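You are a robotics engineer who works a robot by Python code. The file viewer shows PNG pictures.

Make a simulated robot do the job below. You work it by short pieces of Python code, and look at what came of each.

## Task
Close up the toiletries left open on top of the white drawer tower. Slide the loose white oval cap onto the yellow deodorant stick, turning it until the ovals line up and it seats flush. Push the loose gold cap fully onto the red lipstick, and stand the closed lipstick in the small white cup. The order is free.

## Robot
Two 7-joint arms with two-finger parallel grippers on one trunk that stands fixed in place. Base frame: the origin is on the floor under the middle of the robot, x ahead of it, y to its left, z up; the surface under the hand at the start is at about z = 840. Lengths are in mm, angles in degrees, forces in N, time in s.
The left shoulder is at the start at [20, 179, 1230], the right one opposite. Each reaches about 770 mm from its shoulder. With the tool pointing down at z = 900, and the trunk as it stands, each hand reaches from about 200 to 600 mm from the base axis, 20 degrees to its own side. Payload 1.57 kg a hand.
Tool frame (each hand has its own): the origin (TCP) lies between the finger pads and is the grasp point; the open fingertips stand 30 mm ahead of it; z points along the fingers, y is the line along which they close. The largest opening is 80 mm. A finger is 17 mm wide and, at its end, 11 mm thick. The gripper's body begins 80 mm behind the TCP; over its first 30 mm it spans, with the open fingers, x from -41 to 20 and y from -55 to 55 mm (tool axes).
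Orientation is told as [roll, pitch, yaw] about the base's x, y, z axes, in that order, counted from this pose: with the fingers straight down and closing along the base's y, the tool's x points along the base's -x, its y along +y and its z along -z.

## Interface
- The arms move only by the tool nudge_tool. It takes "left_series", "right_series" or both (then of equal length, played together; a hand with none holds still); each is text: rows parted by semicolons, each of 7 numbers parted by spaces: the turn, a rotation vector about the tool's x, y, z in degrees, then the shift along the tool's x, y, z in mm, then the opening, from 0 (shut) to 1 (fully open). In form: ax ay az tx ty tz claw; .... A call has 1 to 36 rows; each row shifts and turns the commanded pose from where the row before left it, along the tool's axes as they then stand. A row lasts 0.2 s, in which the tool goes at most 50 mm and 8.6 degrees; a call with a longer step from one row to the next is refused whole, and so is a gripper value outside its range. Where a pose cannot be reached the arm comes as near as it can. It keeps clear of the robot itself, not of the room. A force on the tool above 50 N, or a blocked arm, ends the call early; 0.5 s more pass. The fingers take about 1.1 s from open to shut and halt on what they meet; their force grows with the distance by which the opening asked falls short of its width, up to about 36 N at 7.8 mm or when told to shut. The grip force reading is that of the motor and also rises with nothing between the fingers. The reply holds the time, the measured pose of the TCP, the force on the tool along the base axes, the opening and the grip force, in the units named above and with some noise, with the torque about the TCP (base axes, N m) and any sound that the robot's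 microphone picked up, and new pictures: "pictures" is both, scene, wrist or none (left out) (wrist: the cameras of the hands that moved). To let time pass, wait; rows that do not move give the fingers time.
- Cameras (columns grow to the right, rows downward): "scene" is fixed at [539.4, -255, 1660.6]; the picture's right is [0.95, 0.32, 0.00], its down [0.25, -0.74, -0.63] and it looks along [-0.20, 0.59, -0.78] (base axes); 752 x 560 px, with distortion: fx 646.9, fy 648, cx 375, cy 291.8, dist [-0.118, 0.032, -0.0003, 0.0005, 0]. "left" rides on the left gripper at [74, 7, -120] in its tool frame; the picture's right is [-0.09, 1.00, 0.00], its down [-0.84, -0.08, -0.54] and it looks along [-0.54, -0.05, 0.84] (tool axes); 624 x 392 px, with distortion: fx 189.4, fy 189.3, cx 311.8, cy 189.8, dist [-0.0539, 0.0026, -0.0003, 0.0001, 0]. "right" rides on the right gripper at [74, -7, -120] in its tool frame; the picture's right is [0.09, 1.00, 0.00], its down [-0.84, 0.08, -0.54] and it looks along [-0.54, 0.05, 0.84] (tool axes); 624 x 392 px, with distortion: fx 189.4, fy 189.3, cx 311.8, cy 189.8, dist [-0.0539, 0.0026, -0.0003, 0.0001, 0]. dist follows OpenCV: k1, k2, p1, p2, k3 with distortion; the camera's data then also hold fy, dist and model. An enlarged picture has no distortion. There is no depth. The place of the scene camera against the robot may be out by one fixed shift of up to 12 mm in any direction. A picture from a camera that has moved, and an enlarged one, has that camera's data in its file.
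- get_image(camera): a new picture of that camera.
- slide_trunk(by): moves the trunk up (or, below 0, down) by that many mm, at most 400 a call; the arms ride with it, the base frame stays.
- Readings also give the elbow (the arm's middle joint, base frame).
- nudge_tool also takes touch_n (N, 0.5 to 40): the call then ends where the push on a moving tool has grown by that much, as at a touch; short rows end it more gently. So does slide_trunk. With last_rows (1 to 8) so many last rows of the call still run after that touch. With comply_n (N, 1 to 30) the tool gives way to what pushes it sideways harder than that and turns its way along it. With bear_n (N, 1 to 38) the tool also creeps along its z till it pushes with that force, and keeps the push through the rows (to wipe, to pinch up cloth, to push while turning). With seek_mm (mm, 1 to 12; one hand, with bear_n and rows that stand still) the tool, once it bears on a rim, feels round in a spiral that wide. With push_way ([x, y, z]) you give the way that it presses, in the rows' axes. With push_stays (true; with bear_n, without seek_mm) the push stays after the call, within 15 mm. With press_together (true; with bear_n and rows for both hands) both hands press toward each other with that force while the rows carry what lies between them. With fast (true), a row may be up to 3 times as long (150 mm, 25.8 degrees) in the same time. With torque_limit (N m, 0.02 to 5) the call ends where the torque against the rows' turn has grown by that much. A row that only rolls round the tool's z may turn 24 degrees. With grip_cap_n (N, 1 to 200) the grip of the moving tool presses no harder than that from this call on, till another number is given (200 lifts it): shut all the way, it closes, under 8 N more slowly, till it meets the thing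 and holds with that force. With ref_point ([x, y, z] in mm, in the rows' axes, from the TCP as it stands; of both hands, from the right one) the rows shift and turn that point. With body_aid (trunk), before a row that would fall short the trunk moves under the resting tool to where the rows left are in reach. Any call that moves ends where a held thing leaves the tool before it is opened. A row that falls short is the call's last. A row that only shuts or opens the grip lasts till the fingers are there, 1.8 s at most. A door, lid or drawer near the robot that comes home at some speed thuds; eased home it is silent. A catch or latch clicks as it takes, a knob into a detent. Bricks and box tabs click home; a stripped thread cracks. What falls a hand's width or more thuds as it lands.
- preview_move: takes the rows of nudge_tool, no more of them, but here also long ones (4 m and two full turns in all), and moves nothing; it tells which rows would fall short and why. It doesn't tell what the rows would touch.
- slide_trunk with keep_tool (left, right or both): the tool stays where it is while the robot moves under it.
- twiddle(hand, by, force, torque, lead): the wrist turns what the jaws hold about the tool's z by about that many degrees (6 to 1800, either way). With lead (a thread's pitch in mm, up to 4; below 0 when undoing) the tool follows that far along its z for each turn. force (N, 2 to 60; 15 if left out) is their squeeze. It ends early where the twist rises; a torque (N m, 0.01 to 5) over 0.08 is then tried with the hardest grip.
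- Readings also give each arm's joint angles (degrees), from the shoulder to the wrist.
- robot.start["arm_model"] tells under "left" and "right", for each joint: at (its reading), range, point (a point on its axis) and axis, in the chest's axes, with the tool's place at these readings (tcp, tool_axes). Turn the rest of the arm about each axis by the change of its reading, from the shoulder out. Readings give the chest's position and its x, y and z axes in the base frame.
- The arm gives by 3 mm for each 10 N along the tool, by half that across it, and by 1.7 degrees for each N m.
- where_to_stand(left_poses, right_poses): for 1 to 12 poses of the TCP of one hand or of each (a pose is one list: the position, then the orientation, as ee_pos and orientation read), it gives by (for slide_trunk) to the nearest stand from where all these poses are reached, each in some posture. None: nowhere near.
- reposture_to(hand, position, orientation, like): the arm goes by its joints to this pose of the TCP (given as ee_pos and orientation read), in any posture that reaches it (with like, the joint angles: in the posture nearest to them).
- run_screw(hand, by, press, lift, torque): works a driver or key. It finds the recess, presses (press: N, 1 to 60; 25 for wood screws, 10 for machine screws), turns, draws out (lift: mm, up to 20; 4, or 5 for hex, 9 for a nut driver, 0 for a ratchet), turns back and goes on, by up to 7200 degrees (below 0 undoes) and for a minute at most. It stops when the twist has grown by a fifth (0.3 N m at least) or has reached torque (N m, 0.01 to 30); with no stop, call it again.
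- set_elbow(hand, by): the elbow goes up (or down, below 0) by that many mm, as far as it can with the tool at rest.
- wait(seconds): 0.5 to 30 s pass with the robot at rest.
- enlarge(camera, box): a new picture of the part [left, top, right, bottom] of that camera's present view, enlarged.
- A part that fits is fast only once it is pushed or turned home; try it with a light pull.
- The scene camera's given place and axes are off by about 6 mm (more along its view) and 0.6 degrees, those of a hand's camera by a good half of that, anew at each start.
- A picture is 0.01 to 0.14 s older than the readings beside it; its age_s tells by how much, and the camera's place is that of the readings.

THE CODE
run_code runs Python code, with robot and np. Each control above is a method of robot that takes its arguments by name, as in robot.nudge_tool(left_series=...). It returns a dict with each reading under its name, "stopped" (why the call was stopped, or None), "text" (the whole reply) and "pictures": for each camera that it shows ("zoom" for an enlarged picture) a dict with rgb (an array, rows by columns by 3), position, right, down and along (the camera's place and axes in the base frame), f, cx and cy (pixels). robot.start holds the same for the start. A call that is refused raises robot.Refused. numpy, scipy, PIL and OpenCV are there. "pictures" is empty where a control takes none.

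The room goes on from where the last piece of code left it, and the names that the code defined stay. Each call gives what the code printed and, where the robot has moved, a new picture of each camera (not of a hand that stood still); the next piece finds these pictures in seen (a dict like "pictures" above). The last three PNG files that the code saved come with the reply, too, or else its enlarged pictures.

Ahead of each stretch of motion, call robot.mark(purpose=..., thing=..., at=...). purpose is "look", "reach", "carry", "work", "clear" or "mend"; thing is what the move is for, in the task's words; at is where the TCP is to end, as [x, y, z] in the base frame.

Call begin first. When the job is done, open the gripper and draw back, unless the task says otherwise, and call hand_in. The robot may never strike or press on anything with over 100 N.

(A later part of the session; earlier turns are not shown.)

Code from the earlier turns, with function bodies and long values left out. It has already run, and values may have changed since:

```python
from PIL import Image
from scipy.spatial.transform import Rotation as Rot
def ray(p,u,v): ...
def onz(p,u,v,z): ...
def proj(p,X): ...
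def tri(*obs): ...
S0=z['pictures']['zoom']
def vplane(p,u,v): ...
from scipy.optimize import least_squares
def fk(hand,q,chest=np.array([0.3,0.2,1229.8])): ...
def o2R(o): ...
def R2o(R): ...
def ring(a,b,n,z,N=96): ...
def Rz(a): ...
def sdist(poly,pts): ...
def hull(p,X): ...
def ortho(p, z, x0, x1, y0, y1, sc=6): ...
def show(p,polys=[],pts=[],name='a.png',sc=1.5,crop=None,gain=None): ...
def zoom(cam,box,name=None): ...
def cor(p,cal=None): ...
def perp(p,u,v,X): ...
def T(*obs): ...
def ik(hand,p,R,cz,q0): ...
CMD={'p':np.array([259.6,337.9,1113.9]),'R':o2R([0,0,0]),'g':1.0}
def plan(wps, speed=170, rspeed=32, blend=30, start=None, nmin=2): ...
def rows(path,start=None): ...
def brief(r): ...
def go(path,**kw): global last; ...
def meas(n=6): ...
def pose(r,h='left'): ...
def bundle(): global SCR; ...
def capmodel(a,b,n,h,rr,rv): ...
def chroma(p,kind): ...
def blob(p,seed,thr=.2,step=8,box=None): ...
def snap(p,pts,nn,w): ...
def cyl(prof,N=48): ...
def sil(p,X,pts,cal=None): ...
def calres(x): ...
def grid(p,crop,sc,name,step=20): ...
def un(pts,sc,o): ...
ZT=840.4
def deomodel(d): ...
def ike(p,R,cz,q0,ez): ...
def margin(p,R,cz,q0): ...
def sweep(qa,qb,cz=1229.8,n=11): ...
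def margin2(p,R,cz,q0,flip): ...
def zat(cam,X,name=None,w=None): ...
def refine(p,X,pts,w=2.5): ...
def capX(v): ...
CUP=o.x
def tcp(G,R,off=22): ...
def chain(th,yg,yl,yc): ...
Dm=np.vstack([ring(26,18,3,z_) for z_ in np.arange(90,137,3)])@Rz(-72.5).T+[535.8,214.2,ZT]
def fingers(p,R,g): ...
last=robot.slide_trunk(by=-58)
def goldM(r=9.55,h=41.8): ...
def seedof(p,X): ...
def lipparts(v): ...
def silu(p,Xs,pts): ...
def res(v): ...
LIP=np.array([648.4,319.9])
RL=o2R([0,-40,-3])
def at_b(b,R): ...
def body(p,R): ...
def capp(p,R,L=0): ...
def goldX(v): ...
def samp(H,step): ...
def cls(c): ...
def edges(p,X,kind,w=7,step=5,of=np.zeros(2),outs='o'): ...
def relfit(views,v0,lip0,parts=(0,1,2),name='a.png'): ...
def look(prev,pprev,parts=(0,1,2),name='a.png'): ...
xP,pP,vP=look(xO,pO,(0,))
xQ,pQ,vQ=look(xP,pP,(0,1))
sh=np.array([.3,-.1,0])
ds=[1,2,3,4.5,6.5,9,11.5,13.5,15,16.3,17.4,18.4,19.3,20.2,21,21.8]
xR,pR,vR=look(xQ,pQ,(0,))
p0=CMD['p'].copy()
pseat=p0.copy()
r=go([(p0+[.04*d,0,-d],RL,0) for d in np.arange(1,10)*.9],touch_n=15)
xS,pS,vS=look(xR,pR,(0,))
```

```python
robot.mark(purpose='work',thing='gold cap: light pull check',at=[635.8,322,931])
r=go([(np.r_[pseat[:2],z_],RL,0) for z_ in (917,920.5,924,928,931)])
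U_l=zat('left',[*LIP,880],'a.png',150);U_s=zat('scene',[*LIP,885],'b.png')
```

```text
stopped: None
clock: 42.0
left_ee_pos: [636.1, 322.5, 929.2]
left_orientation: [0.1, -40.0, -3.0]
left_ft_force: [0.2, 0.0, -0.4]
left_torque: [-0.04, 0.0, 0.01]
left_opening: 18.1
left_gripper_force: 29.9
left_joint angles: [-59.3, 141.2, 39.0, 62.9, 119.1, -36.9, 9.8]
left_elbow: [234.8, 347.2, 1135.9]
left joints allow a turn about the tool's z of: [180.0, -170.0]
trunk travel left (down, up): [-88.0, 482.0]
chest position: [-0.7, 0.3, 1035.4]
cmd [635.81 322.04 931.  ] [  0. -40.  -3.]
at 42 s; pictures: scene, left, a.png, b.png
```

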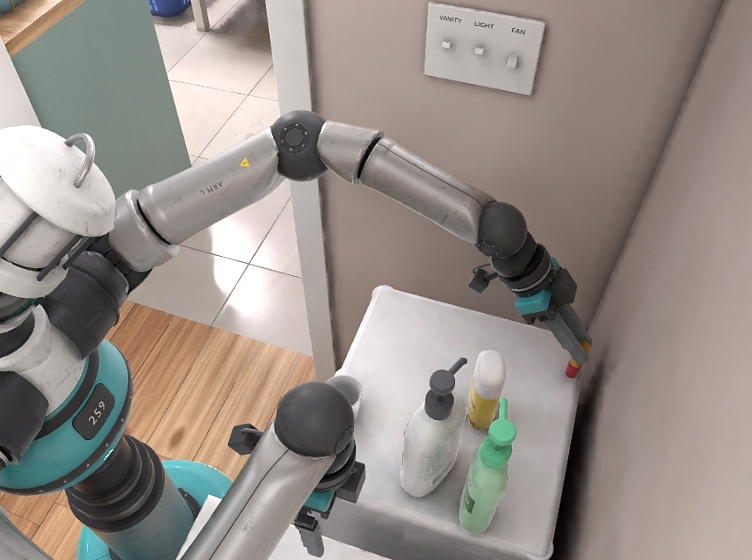

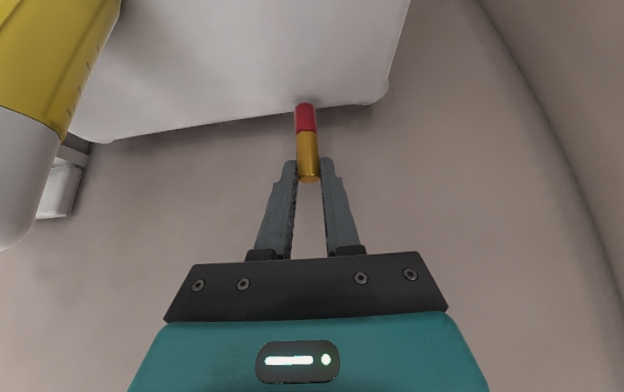

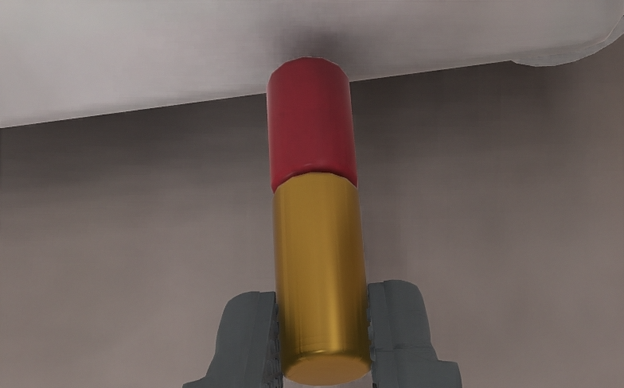

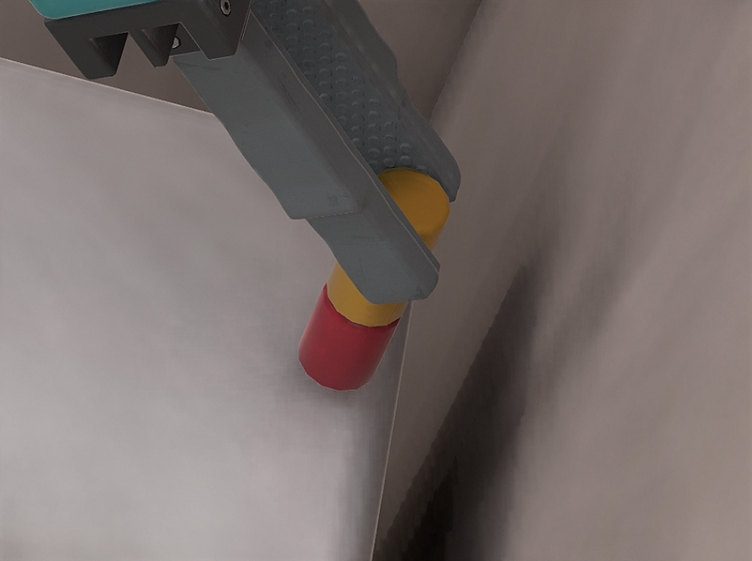

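```python
RC_=o2R([0,-40,-68]);Rm=o2R([0,-40,-26]);gl=np.array([22.16,0,47.26]);CUPc=np.array([354.3,156.0])
path=plan([(at_b([635,320,905],RL),RL,0),(at_b([485,305,955],Rm),Rm,0),(at_b([358,161,962],RC_),RC_,0),(at_b([*CUPc,938],RC_),RC_,0)],speed=140,rspeed=30,blend=20)
print(len(path),robot.preview_move(left_series=rows(path+[(at_b([*CUPc,868],RC_),RC_,0)]))['text'])
cl=[np.linalg.norm(np.vstack([fingers(w[0],w[1],.24),body(*w[:2]),capp(*w[:2],30)])[:,None]-Dm[None],axis=2).min() for w in path];print(np.round(cl));assert min(cl)>20
robot.mark(purpose='carry',thing='closed lipstick into the small white cup',at=at_b([*CUPc,873],RC_).round(1).tolist())
r=go(path)
V_l=zat('left',[*CUPc,905],'a.png',170);V_s=zat('scene',[*CUPc,920],'b.png');V_r=zat('right',[*CUPc,905],'c.png',190);pV,RV,gV=pose(last)
```

```text
18 every row is in reach
[ 39.  39.  45.  58.  57.  48.  45.  52.  57.  62.  63.  72.  88. 108.
 130. 145. 150. 151.]
stopped: None
clock: 45.9
left_ee_pos: [346.8, 166.0, 987.4]
left_orientation: [0.1, -40.0, -68.2]
left_ft_force: [-0.2, 0.4, -0.2]
left_torque: [-0.03, 0.02, 0.01]
left_opening: 18.1
left_gripper_force: 30.1
left_joint angles: [-25.5, 106.4, 42.1, 122.5, 129.6, -58.9, -29.9]
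left_elbow: [81.6, 454.7, 1117.6]
left joints allow a turn about the tool's z of: [140.0, -230.0]
trunk travel left (down, up): [-88.0, 482.0]
chest position: [-0.8, 0.3, 1035.4]
cmd [349.28 168.43 988.45] [ -0. -40. -68.]
at 46 s; pictures: scene, left, a.png, b.png, c.png
```

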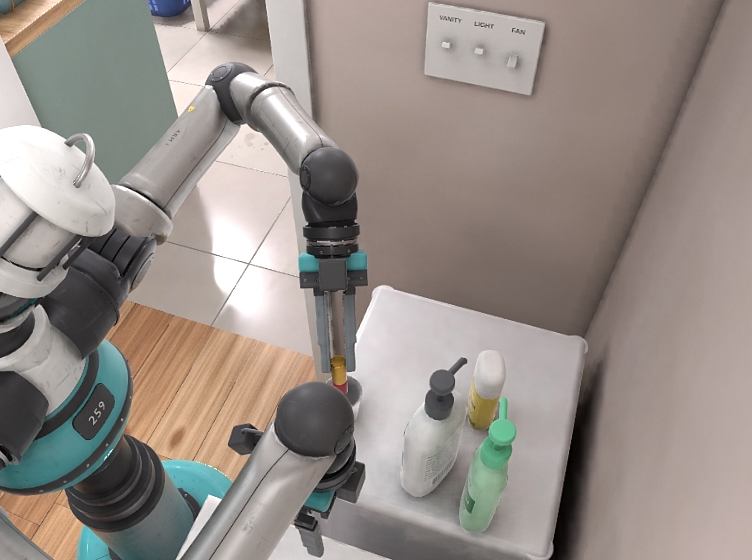

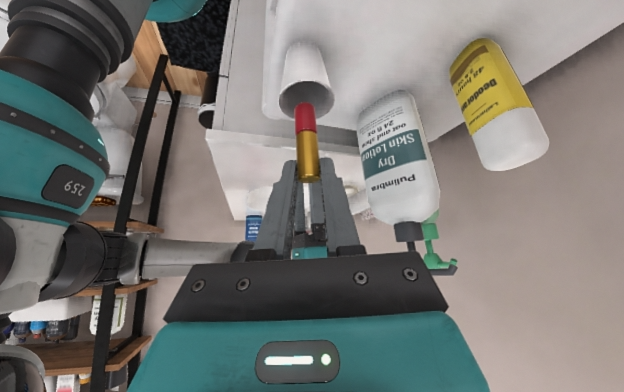

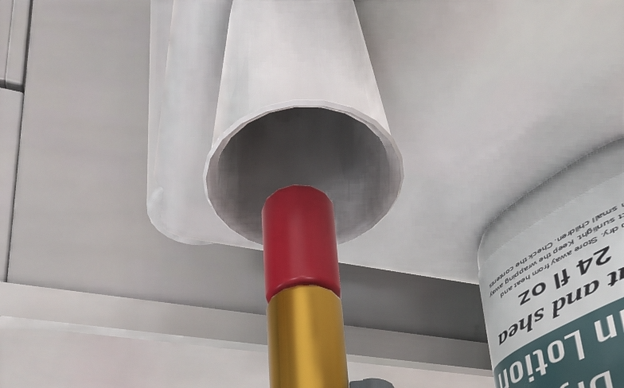

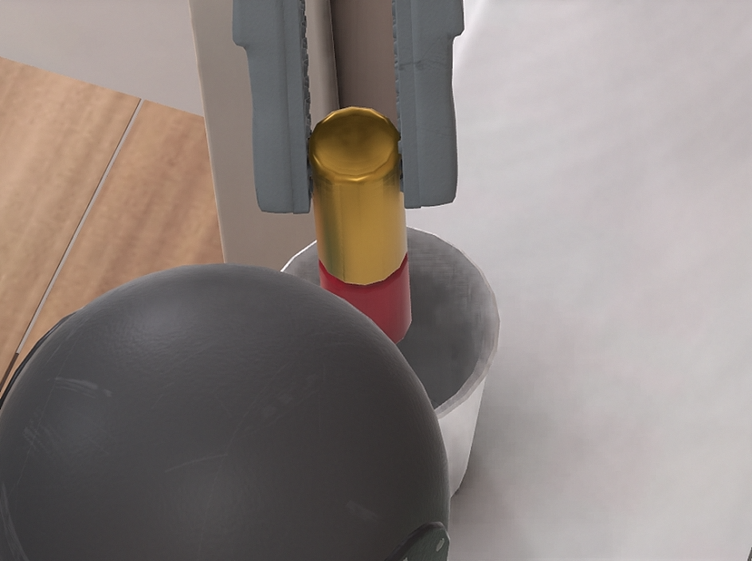

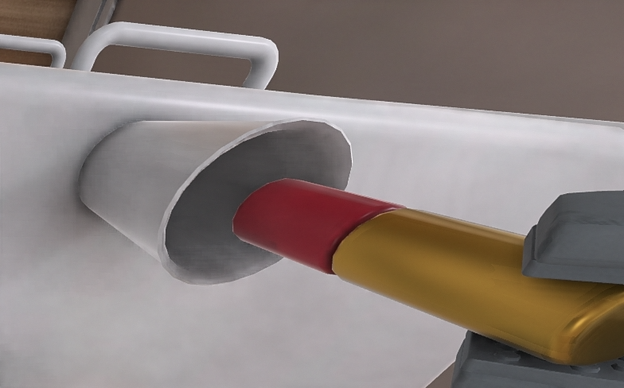

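```python
rimV=[(V_l,[(203,176),(207,154),(222,133),(246,116),(275,105),(306,101),(337,104),(365,115),(388,133),(401,155),(403,178),(396,201),(381,221),(358,237),(250,238),(226,222),(209,200)]),
(V_s,[(284,268),(297,255),(312,244),(412,228),(435,234),(460,251),(483,272),(496,297),(500,320),(498,348),(488,375),(468,399),(445,415)]),
(V_r,[(304,120),(326,123),(342,131),(351,146),(353,165),(348,187),(275,262),(250,274),(222,283),(192,284),(173,277),(160,262),(158,238),(164,212),(181,185),(207,160),(240,139),(273,125)])]
lipV=[(V_l,[(262,210),(268,197),(280,188),(297,185),(315,187),(327,195),(333,208),(336,240),(339,275),(342,320),(346,370),(263,240),(265,285),(268,330),(270,375)]),
(V_s,[(312,135),(322,119),(338,109),(356,107),(375,110),(392,122),(406,225),(408,255),(410,290),(412,320),(405,336),(315,225),(318,255),(320,280)]),
(V_r,[(286,179),(268,183),(250,195),(238,210),(233,226),(237,237),(280,255),(330,274),(400,302),(460,326),(320,186),(380,202),(450,218),(510,232)])]
def res(v):
    Y=cyl([(CUP[2],CUP[3])])+[v[0],v[1],ZT];X=goldM(9.65,71.8)@Rot.from_euler('xy',v[5:7],degrees=True).as_matrix().T+v[2:5];r=[]
    for i in range(3):
        of=v[7+2*i:9+2*i];r+=[sil(rimV[i][0],Y,np.array(rimV[i][1])+of),sil(lipV[i][0],X,np.array(lipV[i][1])+of)]
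    return np.concatenate(r+[v[7:]*.1])
o=least_squares(res,[*CUPc,*CUPc,907,0,0]+[0]*6);xV=o.x;print(xV,o.fun.std(),'cup-lip',xV[:2]-xV[2:4],'by arm',pV+RV@gl)
```

```text
[354.63 155.67 352.97 153.53 907.05  -0.02   0.22   7.18   1.87   2.72
  -0.12   3.32  -1.81] 0.2770433940892622 cup-lip [1.65 2.14] by arm [351.85 153.59 936.95]
at 46 s; pictures: none, as the robot has not moved
```

```python
p0=CMD['p'].copy();sh=np.array([1.5,1.9,0])
ds=[3,8,13,18,23,28,33,38,43,48,52.5,56,58.5,60.3,61.6,62.7,63.7,64.6,65.4,66.2,67]
r=go([(p0+sh*min(1,(i+1)/3)+[0,0,-d],RC_,0) for i,d in enumerate(ds)],touch_n=2)
if r['stopped']: CMD['p']=np.r_[(p0+sh)[:2],r['left_ee_pos'][2]+.5]
W_l=zat('left',[*CUPc,895],'a.png',150);W_s=zat('scene',[*CUPc,900],'b.png');W_r=zat('right',[*CUPc,895],'c.png',150);pW,RW,gW=pose(last)
print('bottom z',xV[4]+pW[2]-pV[2])
```

```text
stopped: stopped in row 19 (left hand): the force on the tool changed by as much as was asked; the commanded pose now lies on the row's line, as far along as the tool got
clock: 50.2
left_ee_pos: [349.3, 170.3, 925.6]
left_orientation: [0.0, -40.1, -67.9]
left_ft_force: [-0.3, 0.7, 0.6]
left_torque: [-0.01, -0.04, 0.0]
left_opening: 18.1
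left_gripper_force: 30.2
left_joint angles: [-31.3, 103.7, 36.4, 125.6, 122.4, -51.2, -32.8]
left_elbow: [83.4, 456.8, 1094.6]
left joints allow a turn about the tool's z of: [140.0, -240.0]
trunk travel left (down, up): [-88.0, 482.0]
chest position: [-0.7, 0.3, 1035.4]
stopped in row 19 (left hand): the force on the tool changed by as much as was asked; the commanded pose now lies on the row's line, as far along as the tool got
cmd [350.78 170.33 921.45] [ -0. -40. -68.]
bottom z 845.253552955544
at 50 s; pictures: scene, left, a.png, b.png, c.png
```

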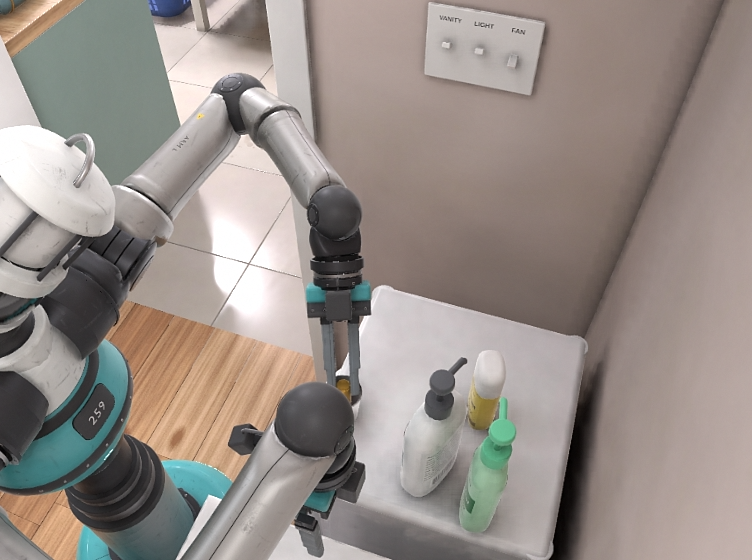

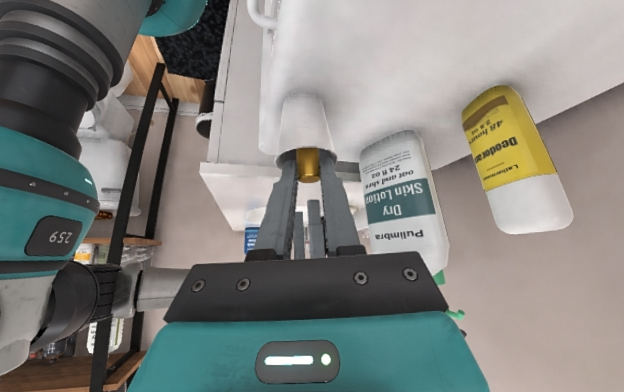

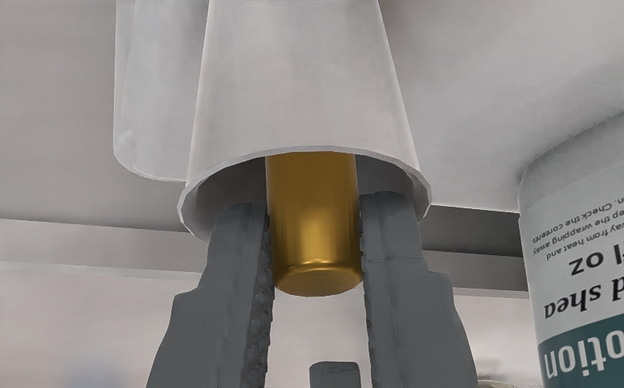

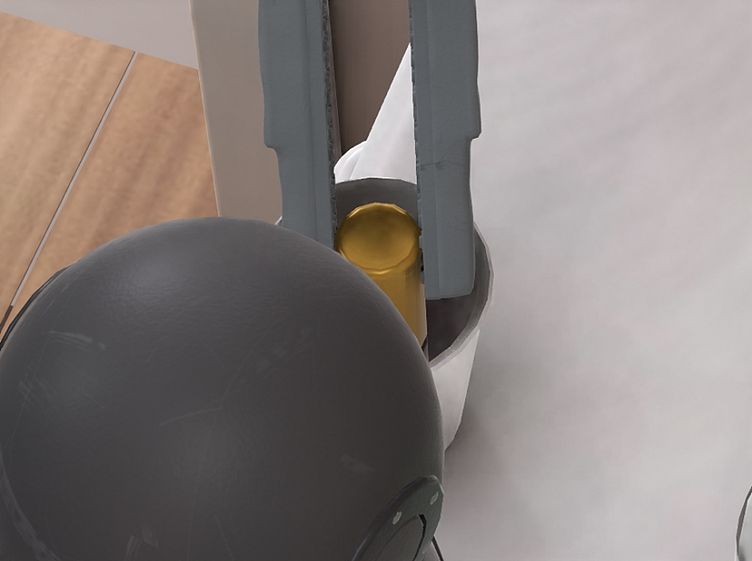

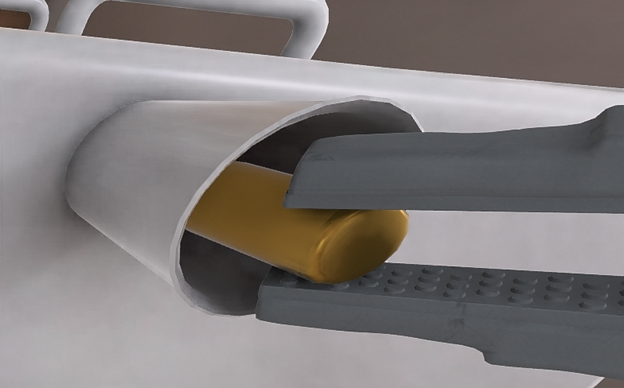

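```python
pend=CMD['p']+[-20,75,115]
robot.mark(purpose='clear',thing='closed lipstick in the small white cup',at=pend.round(1).tolist())
r=go([(CMD['p'],RC_,.305)])
X_l=zat('left',[*CUPc,895],'a.png',150);X_s=zat('scene',[*CUPc,900],'b.png');X_r=zat('right',[*CUPc,895],'c.png',150)
```

```text
stopped: None
clock: 50.8
left_ee_pos: [350.4, 169.9, 925.9]
left_orientation: [0.1, -39.9, -67.9]
left_ft_force: [0.1, 0.3, -1.0]
left_mean force: [0.14, 0.12, 0.14]
left_torque: [0.04, 0.01, 0.06]
left_opening: 23.7
left_gripper_force: 0.1
left_joint angles: [-31.4, 103.8, 36.4, 125.4, 122.6, -51.2, -33.0]
left_elbow: [87.4, 455.0, 1096.2]
left joints allow a turn about the tool's z of: [140.0, -240.0]
trunk travel left (down, up): [-88.0, 482.0]
chest position: [-0.7, 0.3, 1035.4]
cmd [350.78 170.33 926.1 ] [ -0. -40. -68.]
at 51 s; pictures: scene, left, a.png, b.png, c.png
```

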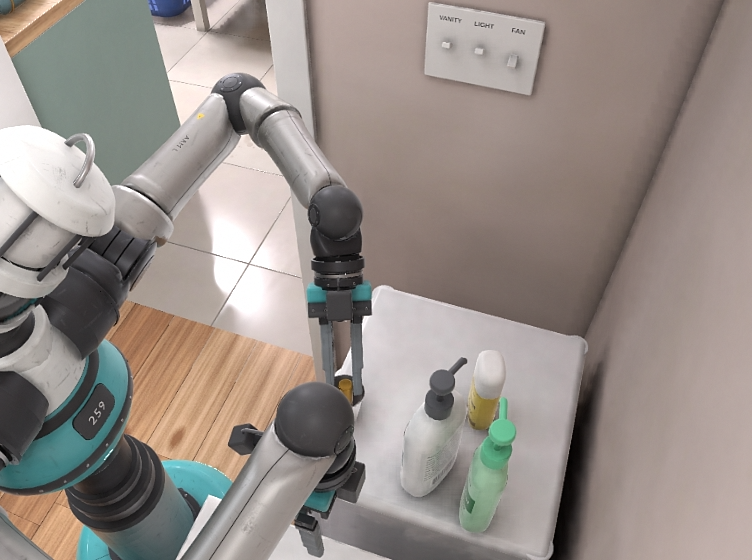

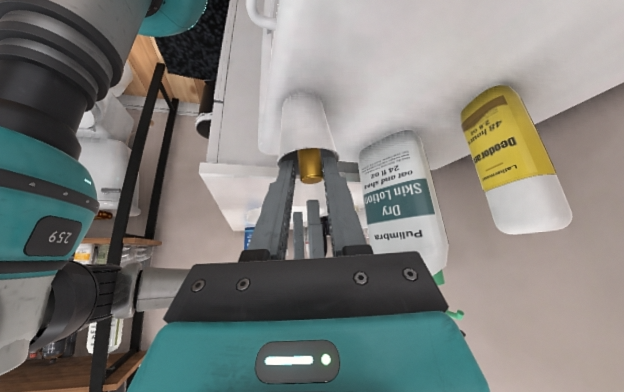

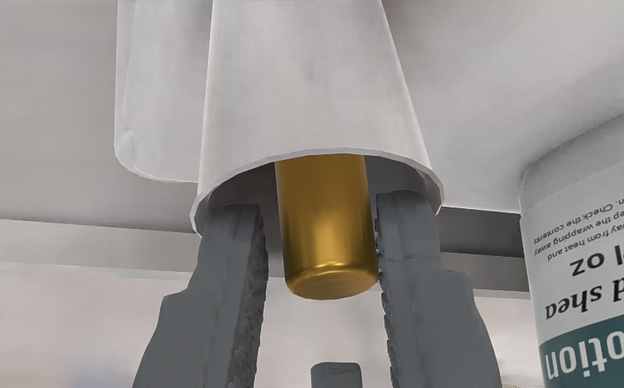

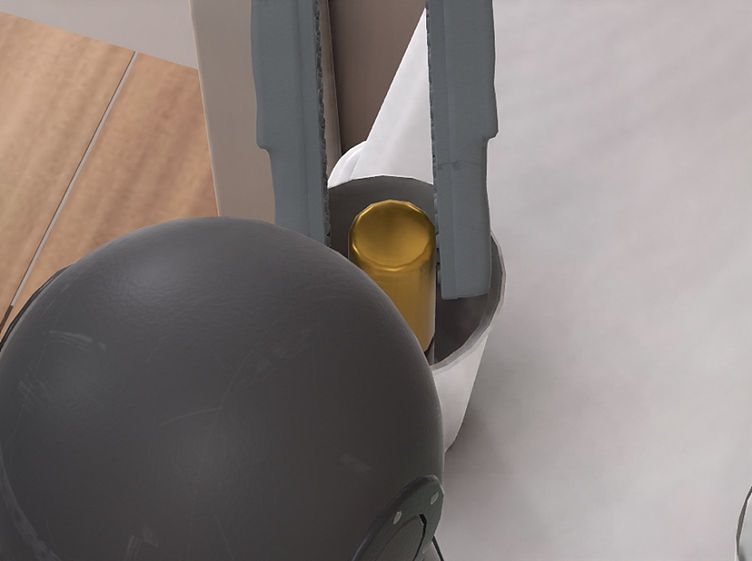

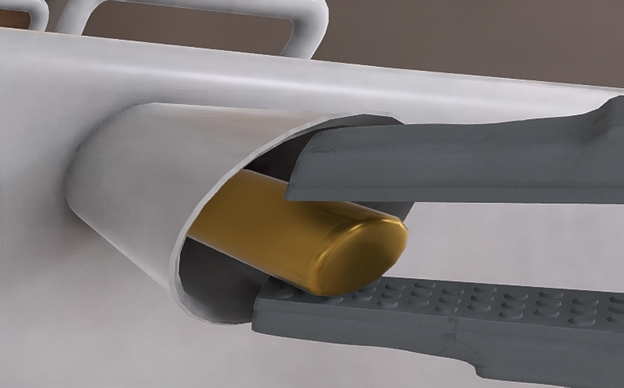

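```python
Y_l=zat('left',[*CUPc,900],None,104);Y_l2=zat('left',[*CUPc,855],None,104);Y_s=zat('scene',[*CUPc,900],'b.png');Y_r=zat('right',[*CUPc,895],None,150);Y_l3=zat('left',[*CUPc,895],None,150)
Image.fromarray(np.vstack([np.hstack([Y_l['rgb'],Y_l2['rgb']]),np.hstack([Y_r['rgb'],Y_l3['rgb']])])).save('a.png')
```

```text
at 51 s; pictures: b.png, a.png
```

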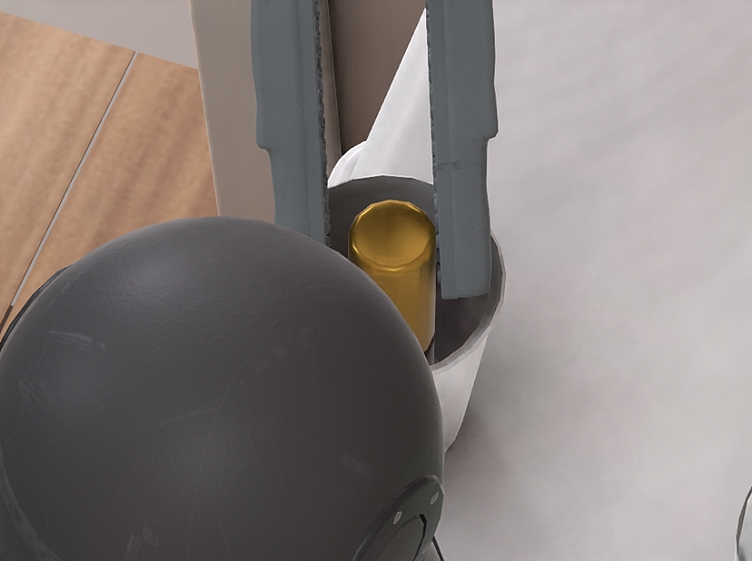

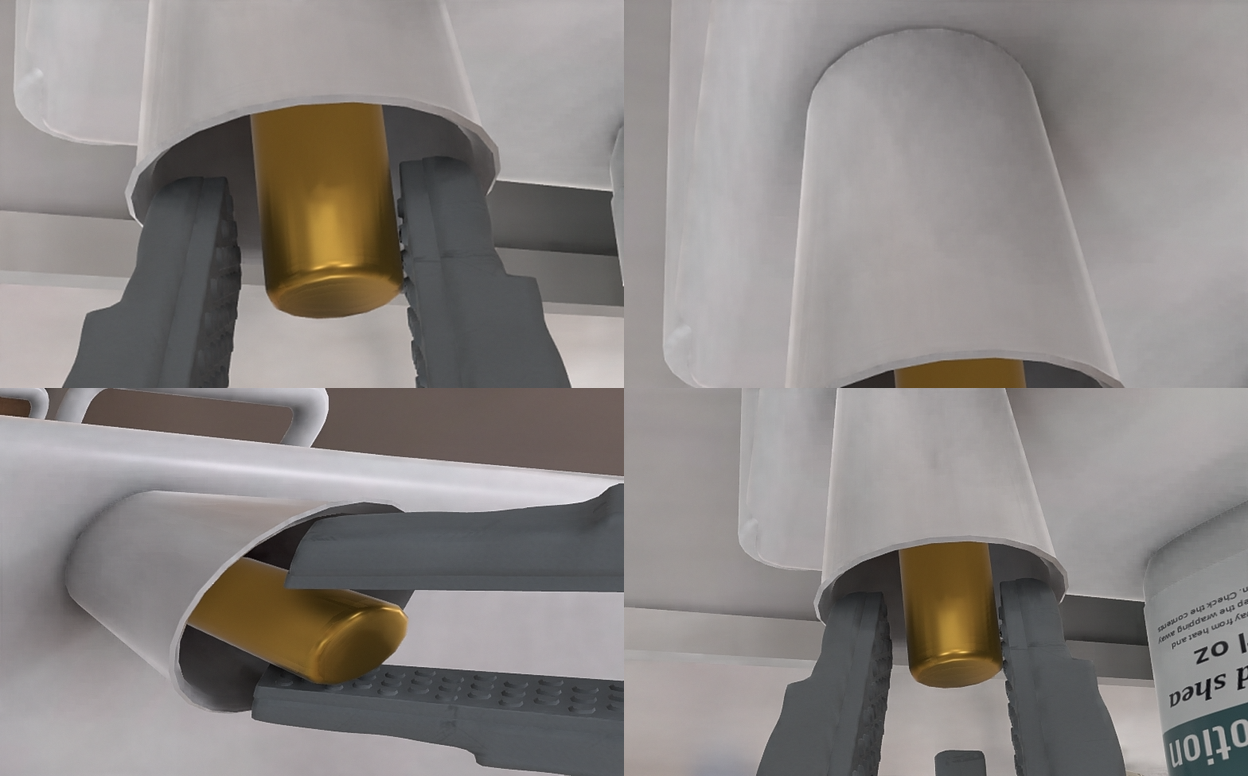

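```python
p0=CMD['p'].copy();ty=RC_[:,1]
r=go([(p0-ty*a+[0,0,d],RC_,.305) for a,d in ((.6,.3),(1.2,1),(1.6,2),(1.7,3.5),(1.7,5),(1.7,6))])
Y_l=zat('left',[*CUPc,900],None,104);Y_l2=zat('left',[*CUPc,855],None,104);Y_s=zat('scene',[*CUPc,900],'b.png');Y_r=zat('right',[*CUPc,895],None,150)
Image.fromarray(np.vstack([np.hstack([Y_l['rgb'],Y_l2['rgb']]),np.hstack([Y_r['rgb'],W_r['rgb']])])).save('a.png')
```

```text
stopped: None
clock: 52.3
left_ee_pos: [349.0, 169.5, 931.1]
left_orientation: [0.1, -39.9, -67.9]
left_ft_force: [-0.6, -1.0, 0.0]
left_torque: [0.05, 0.02, 0.01]
left_opening: 23.7
left_gripper_force: 0.0
left_joint angles: [-30.3, 103.6, 36.7, 125.8, 122.8, -52.1, -32.2]
left_elbow: [79.2, 459.9, 1100.3]
left joints allow a turn about the tool's z of: [140.0, -240.0]
trunk travel left (down, up): [-88.0, 482.0]
chest position: [-0.7, 0.3, 1035.4]
cmd [349.2  169.69 932.1 ] [ -0. -40. -68.]
at 52 s; pictures: scene, left, b.png, a.png
```

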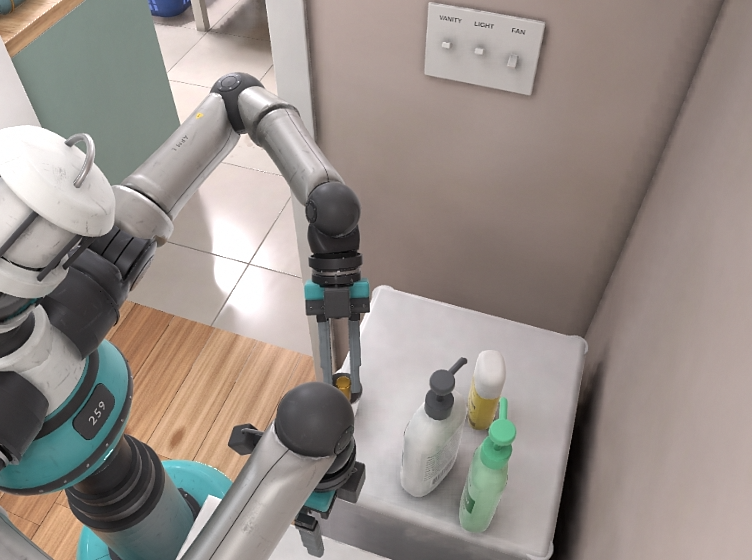

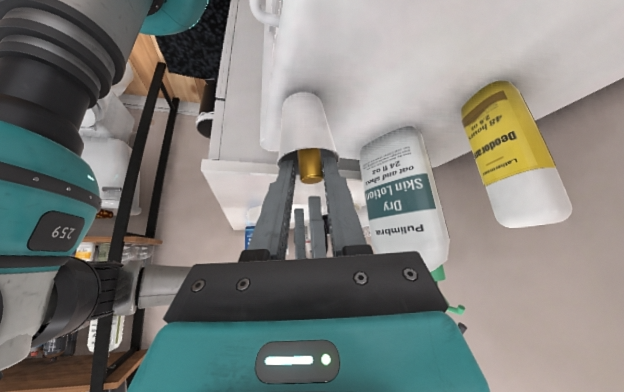

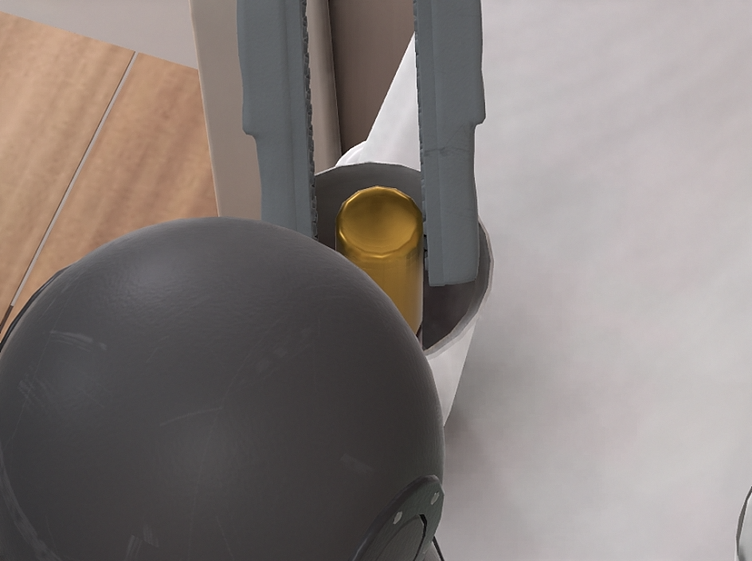

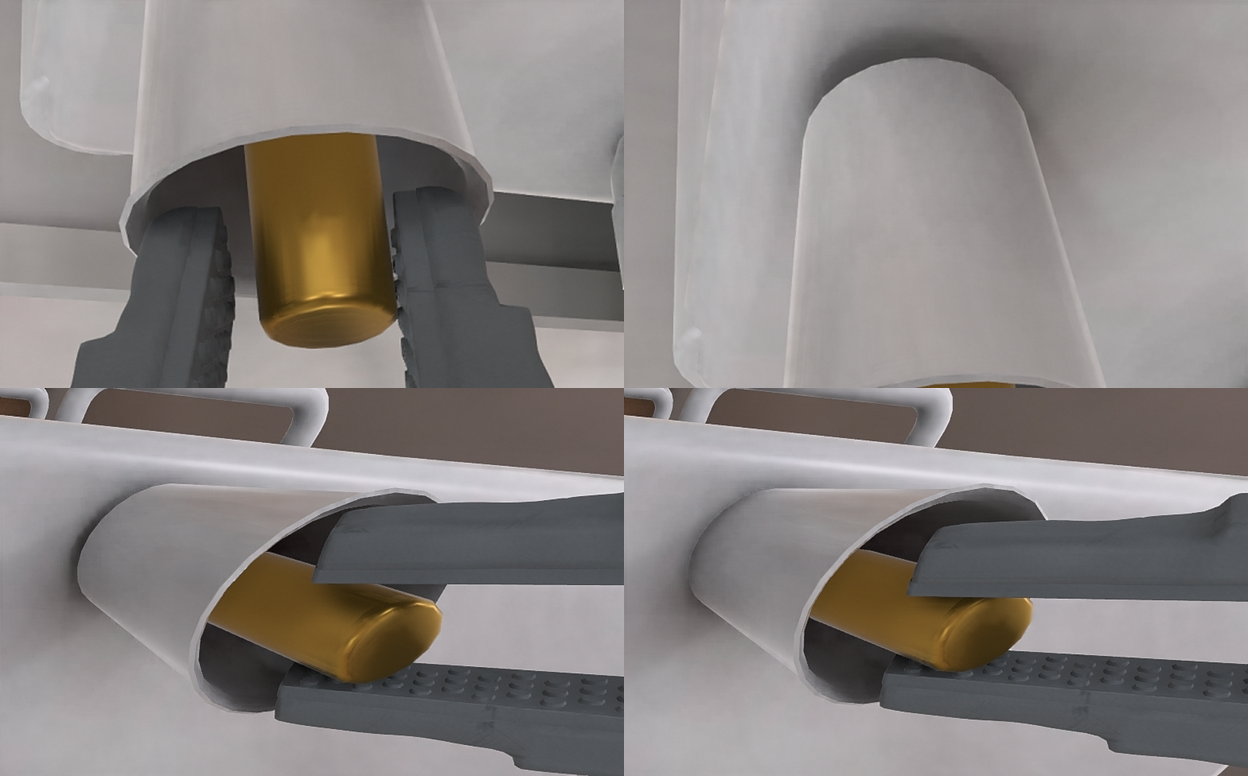

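```python
p0=CMD['p'].copy()
robot.mark(purpose='mend',thing='small white cup caught on the fingertips',at=(p0+[0,0,-6]-ty).round(1).tolist())
r=go([(p0+[0,0,-d],RC_,.305) for d in (1.5,3.5,5,5.8,6.2,6.2)]+[(p0+[0,0,-6.2],RC_,.265)]+[(p0+[0,0,-6.2]-ty*.6,RC_,.265)])
def four():
    global Y_l,Y_l2,Y_s,Y_r
    Y_l=zat('left',[*CUPc,900],None,104);Y_l2=zat('left',[*CUPc,855],None,104);Y_s=zat('scene',[*CUPc,900],'b.png');Y_r=zat('right',[*CUPc,895],None,150)
    Image.fromarray(np.vstack([np.hstack([Y_l['rgb'],Y_l2['rgb']]),np.hstack([Y_r['rgb'],W_r['rgb']])])).save('a.png')
four()
```

```text
stopped: None
clock: 54.5
left_ee_pos: [348.5, 171.0, 926.0]
left_orientation: [0.0, -40.1, -68.0]
left_ft_force: [0.3, 0.2, 0.2]
left_torque: [-0.01, -0.04, 0.0]
left_opening: 20.8
left_gripper_force: 0.0
left_joint angles: [-30.9, 103.3, 36.2, 126.0, 122.1, -51.4, -32.6]
left_elbow: [80.7, 457.2, 1093.3]
left joints allow a turn about the tool's z of: [140.0, -240.0]
trunk travel left (down, up): [-88.0, 482.0]
chest position: [-0.7, 0.3, 1035.4]
cmd [348.65 169.47 925.9 ] [ -0. -40. -68.]
at 55 s; pictures: scene, left, b.png, a.png
```

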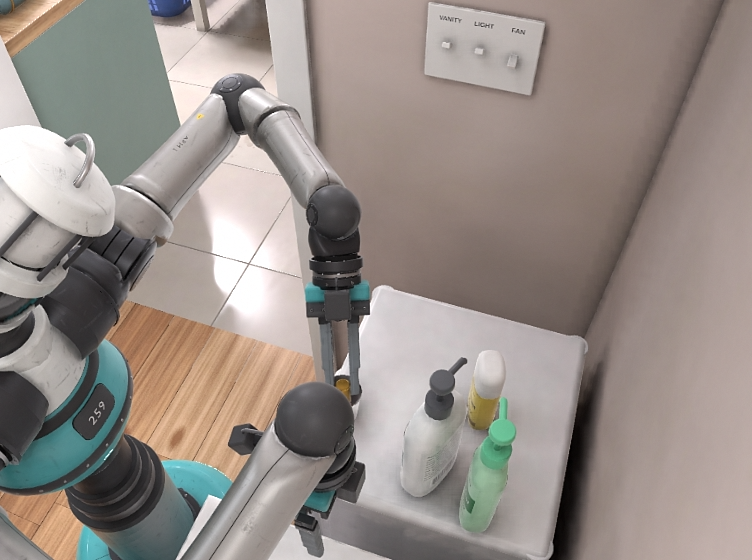

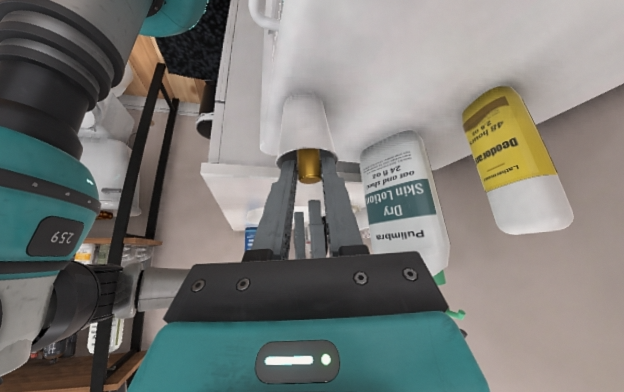

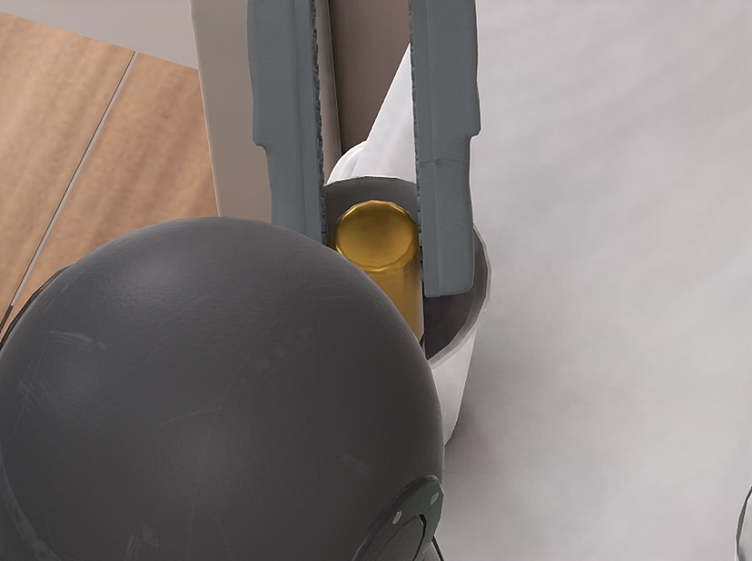

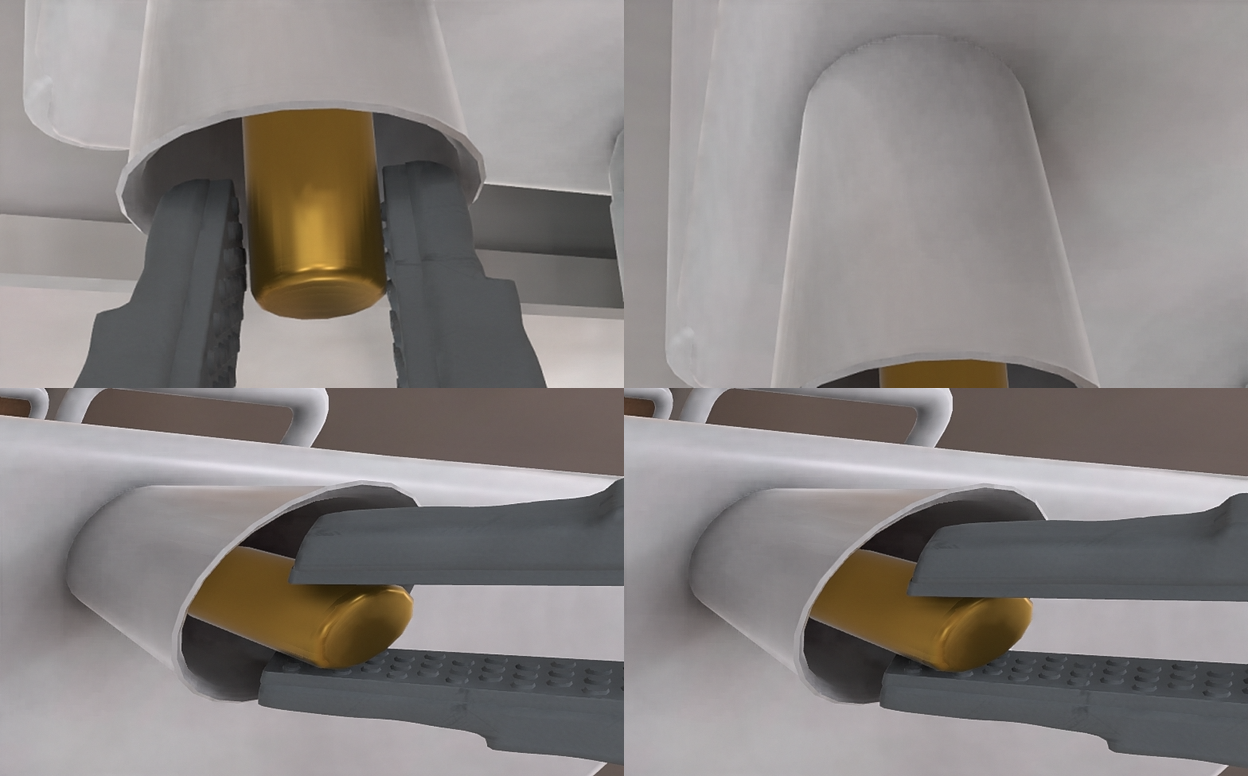

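```python
p0=CMD['p'].copy()
robot.mark(purpose='clear',thing='closed lipstick in the small white cup',at=pend.round(1).tolist())
r=go([(p0+[0,0,d],RC_,.265) for d in (1.5,4,7,9)])
four()
```

```text
stopped: None
clock: 55.8
left_ee_pos: [348.8, 169.3, 934.0]
left_orientation: [0.0, -40.1, -68.0]
left_ft_force: [0.4, 0.0, 0.0]
left_torque: [0.01, 0.02, -0.02]
left_opening: 20.8
left_gripper_force: 0.1
left_joint angles: [-29.8, 103.6, 36.9, 125.6, 123.2, -52.6, -32.1]
left_elbow: [81.5, 458.9, 1101.5]
left joints allow a turn about the tool's z of: [140.0, -240.0]
trunk travel left (down, up): [-88.0, 482.0]
chest position: [-0.7, 0.3, 1035.4]
cmd [348.65 169.47 934.9 ] [ -0. -40. -68.]
at 56 s; pictures: scene, left, b.png, a.png
```

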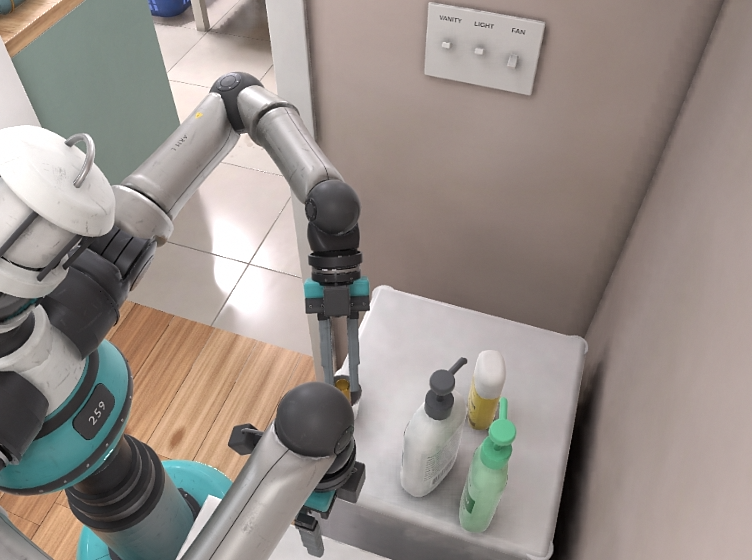

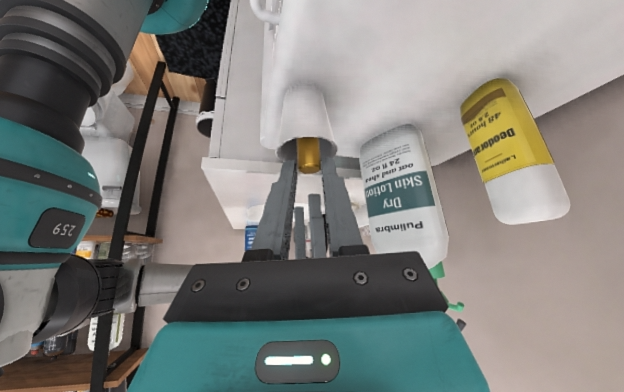

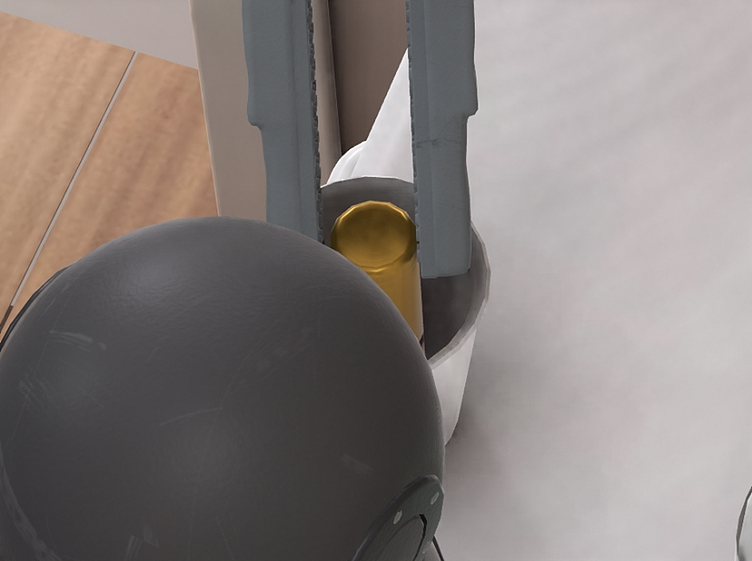

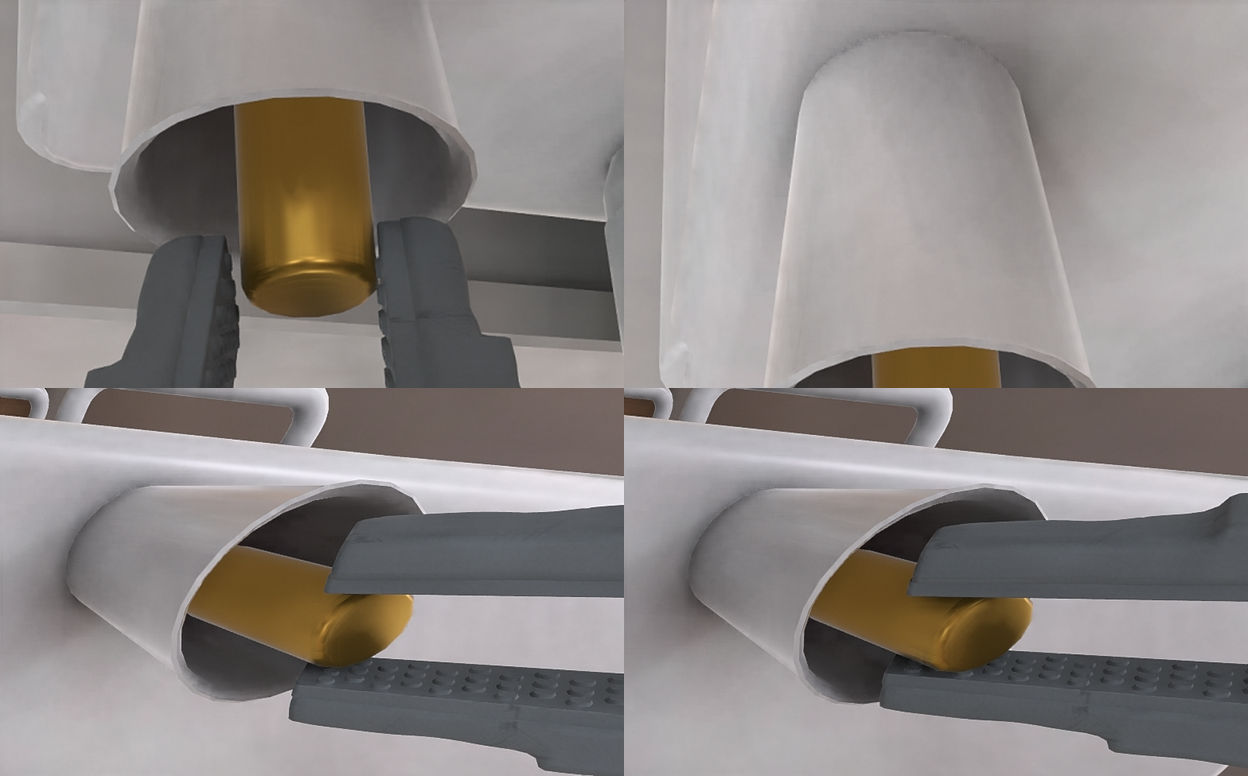

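```python
p0=CMD['p'].copy()
pre=[(p0+[0,0,d],RC_,g_) for d,g_ in ((2.5,.265),(7,.31),(14,.38),(25,.48))]
st={'p':pre[-1][0],'R':RC_,'g':.48}
path=pre+plan([(pend,RC_,1.0)],speed=150,start=st)
print(robot.preview_move(left_series=rows(path))['text'])
r=go(path,grip_cap_n=200)
Z_s=zoom('scene',[300,270,610,560],'a.png')
Z1=zat('left',[*CUPc,885]);Z2=zat('left',[535,214,915],None,170);Z3=zat('right',[*CUPc,895],None,150);Z4=zat('right',[535,214,920],None,150)
Image.fromarray(np.vstack([np.hstack([Z1['rgb'],Z2['rgb']]),np.hstack([Z3['rgb'],Z4['rgb']])])).save('b.png')
Image.fromarray(((Z_s['rgb'].astype(int)+S0['rgb'])//2).astype(np.uint8)).save('c.png')
```

```text
every row is in reach
stopped: None
clock: 58.4
left_ee_pos: [330.9, 245.5, 1040.7]
left_orientation: [0.0, -39.9, -68.1]
left_ft_force: [0.3, -0.2, -0.3]
left_torque: [0.04, -0.01, 0.0]
left_opening: 77.7
left_gripper_force: 0.0
left_joint angles: [-14.4, 97.7, 43.5, 111.4, 132.8, -81.3, -35.6]
left_elbow: [54.4, 463.7, 1086.3]
left joints allow a turn about the tool's z of: [130.0, -230.0]
trunk travel left (down, up): [-88.0, 482.0]
chest position: [-0.7, 0.3, 1035.4]
cmd [ 330.78  245.33 1041.1 ] [ -0. -40. -68.]
at 58 s; pictures: scene, left, a.png, b.png, c.png
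```

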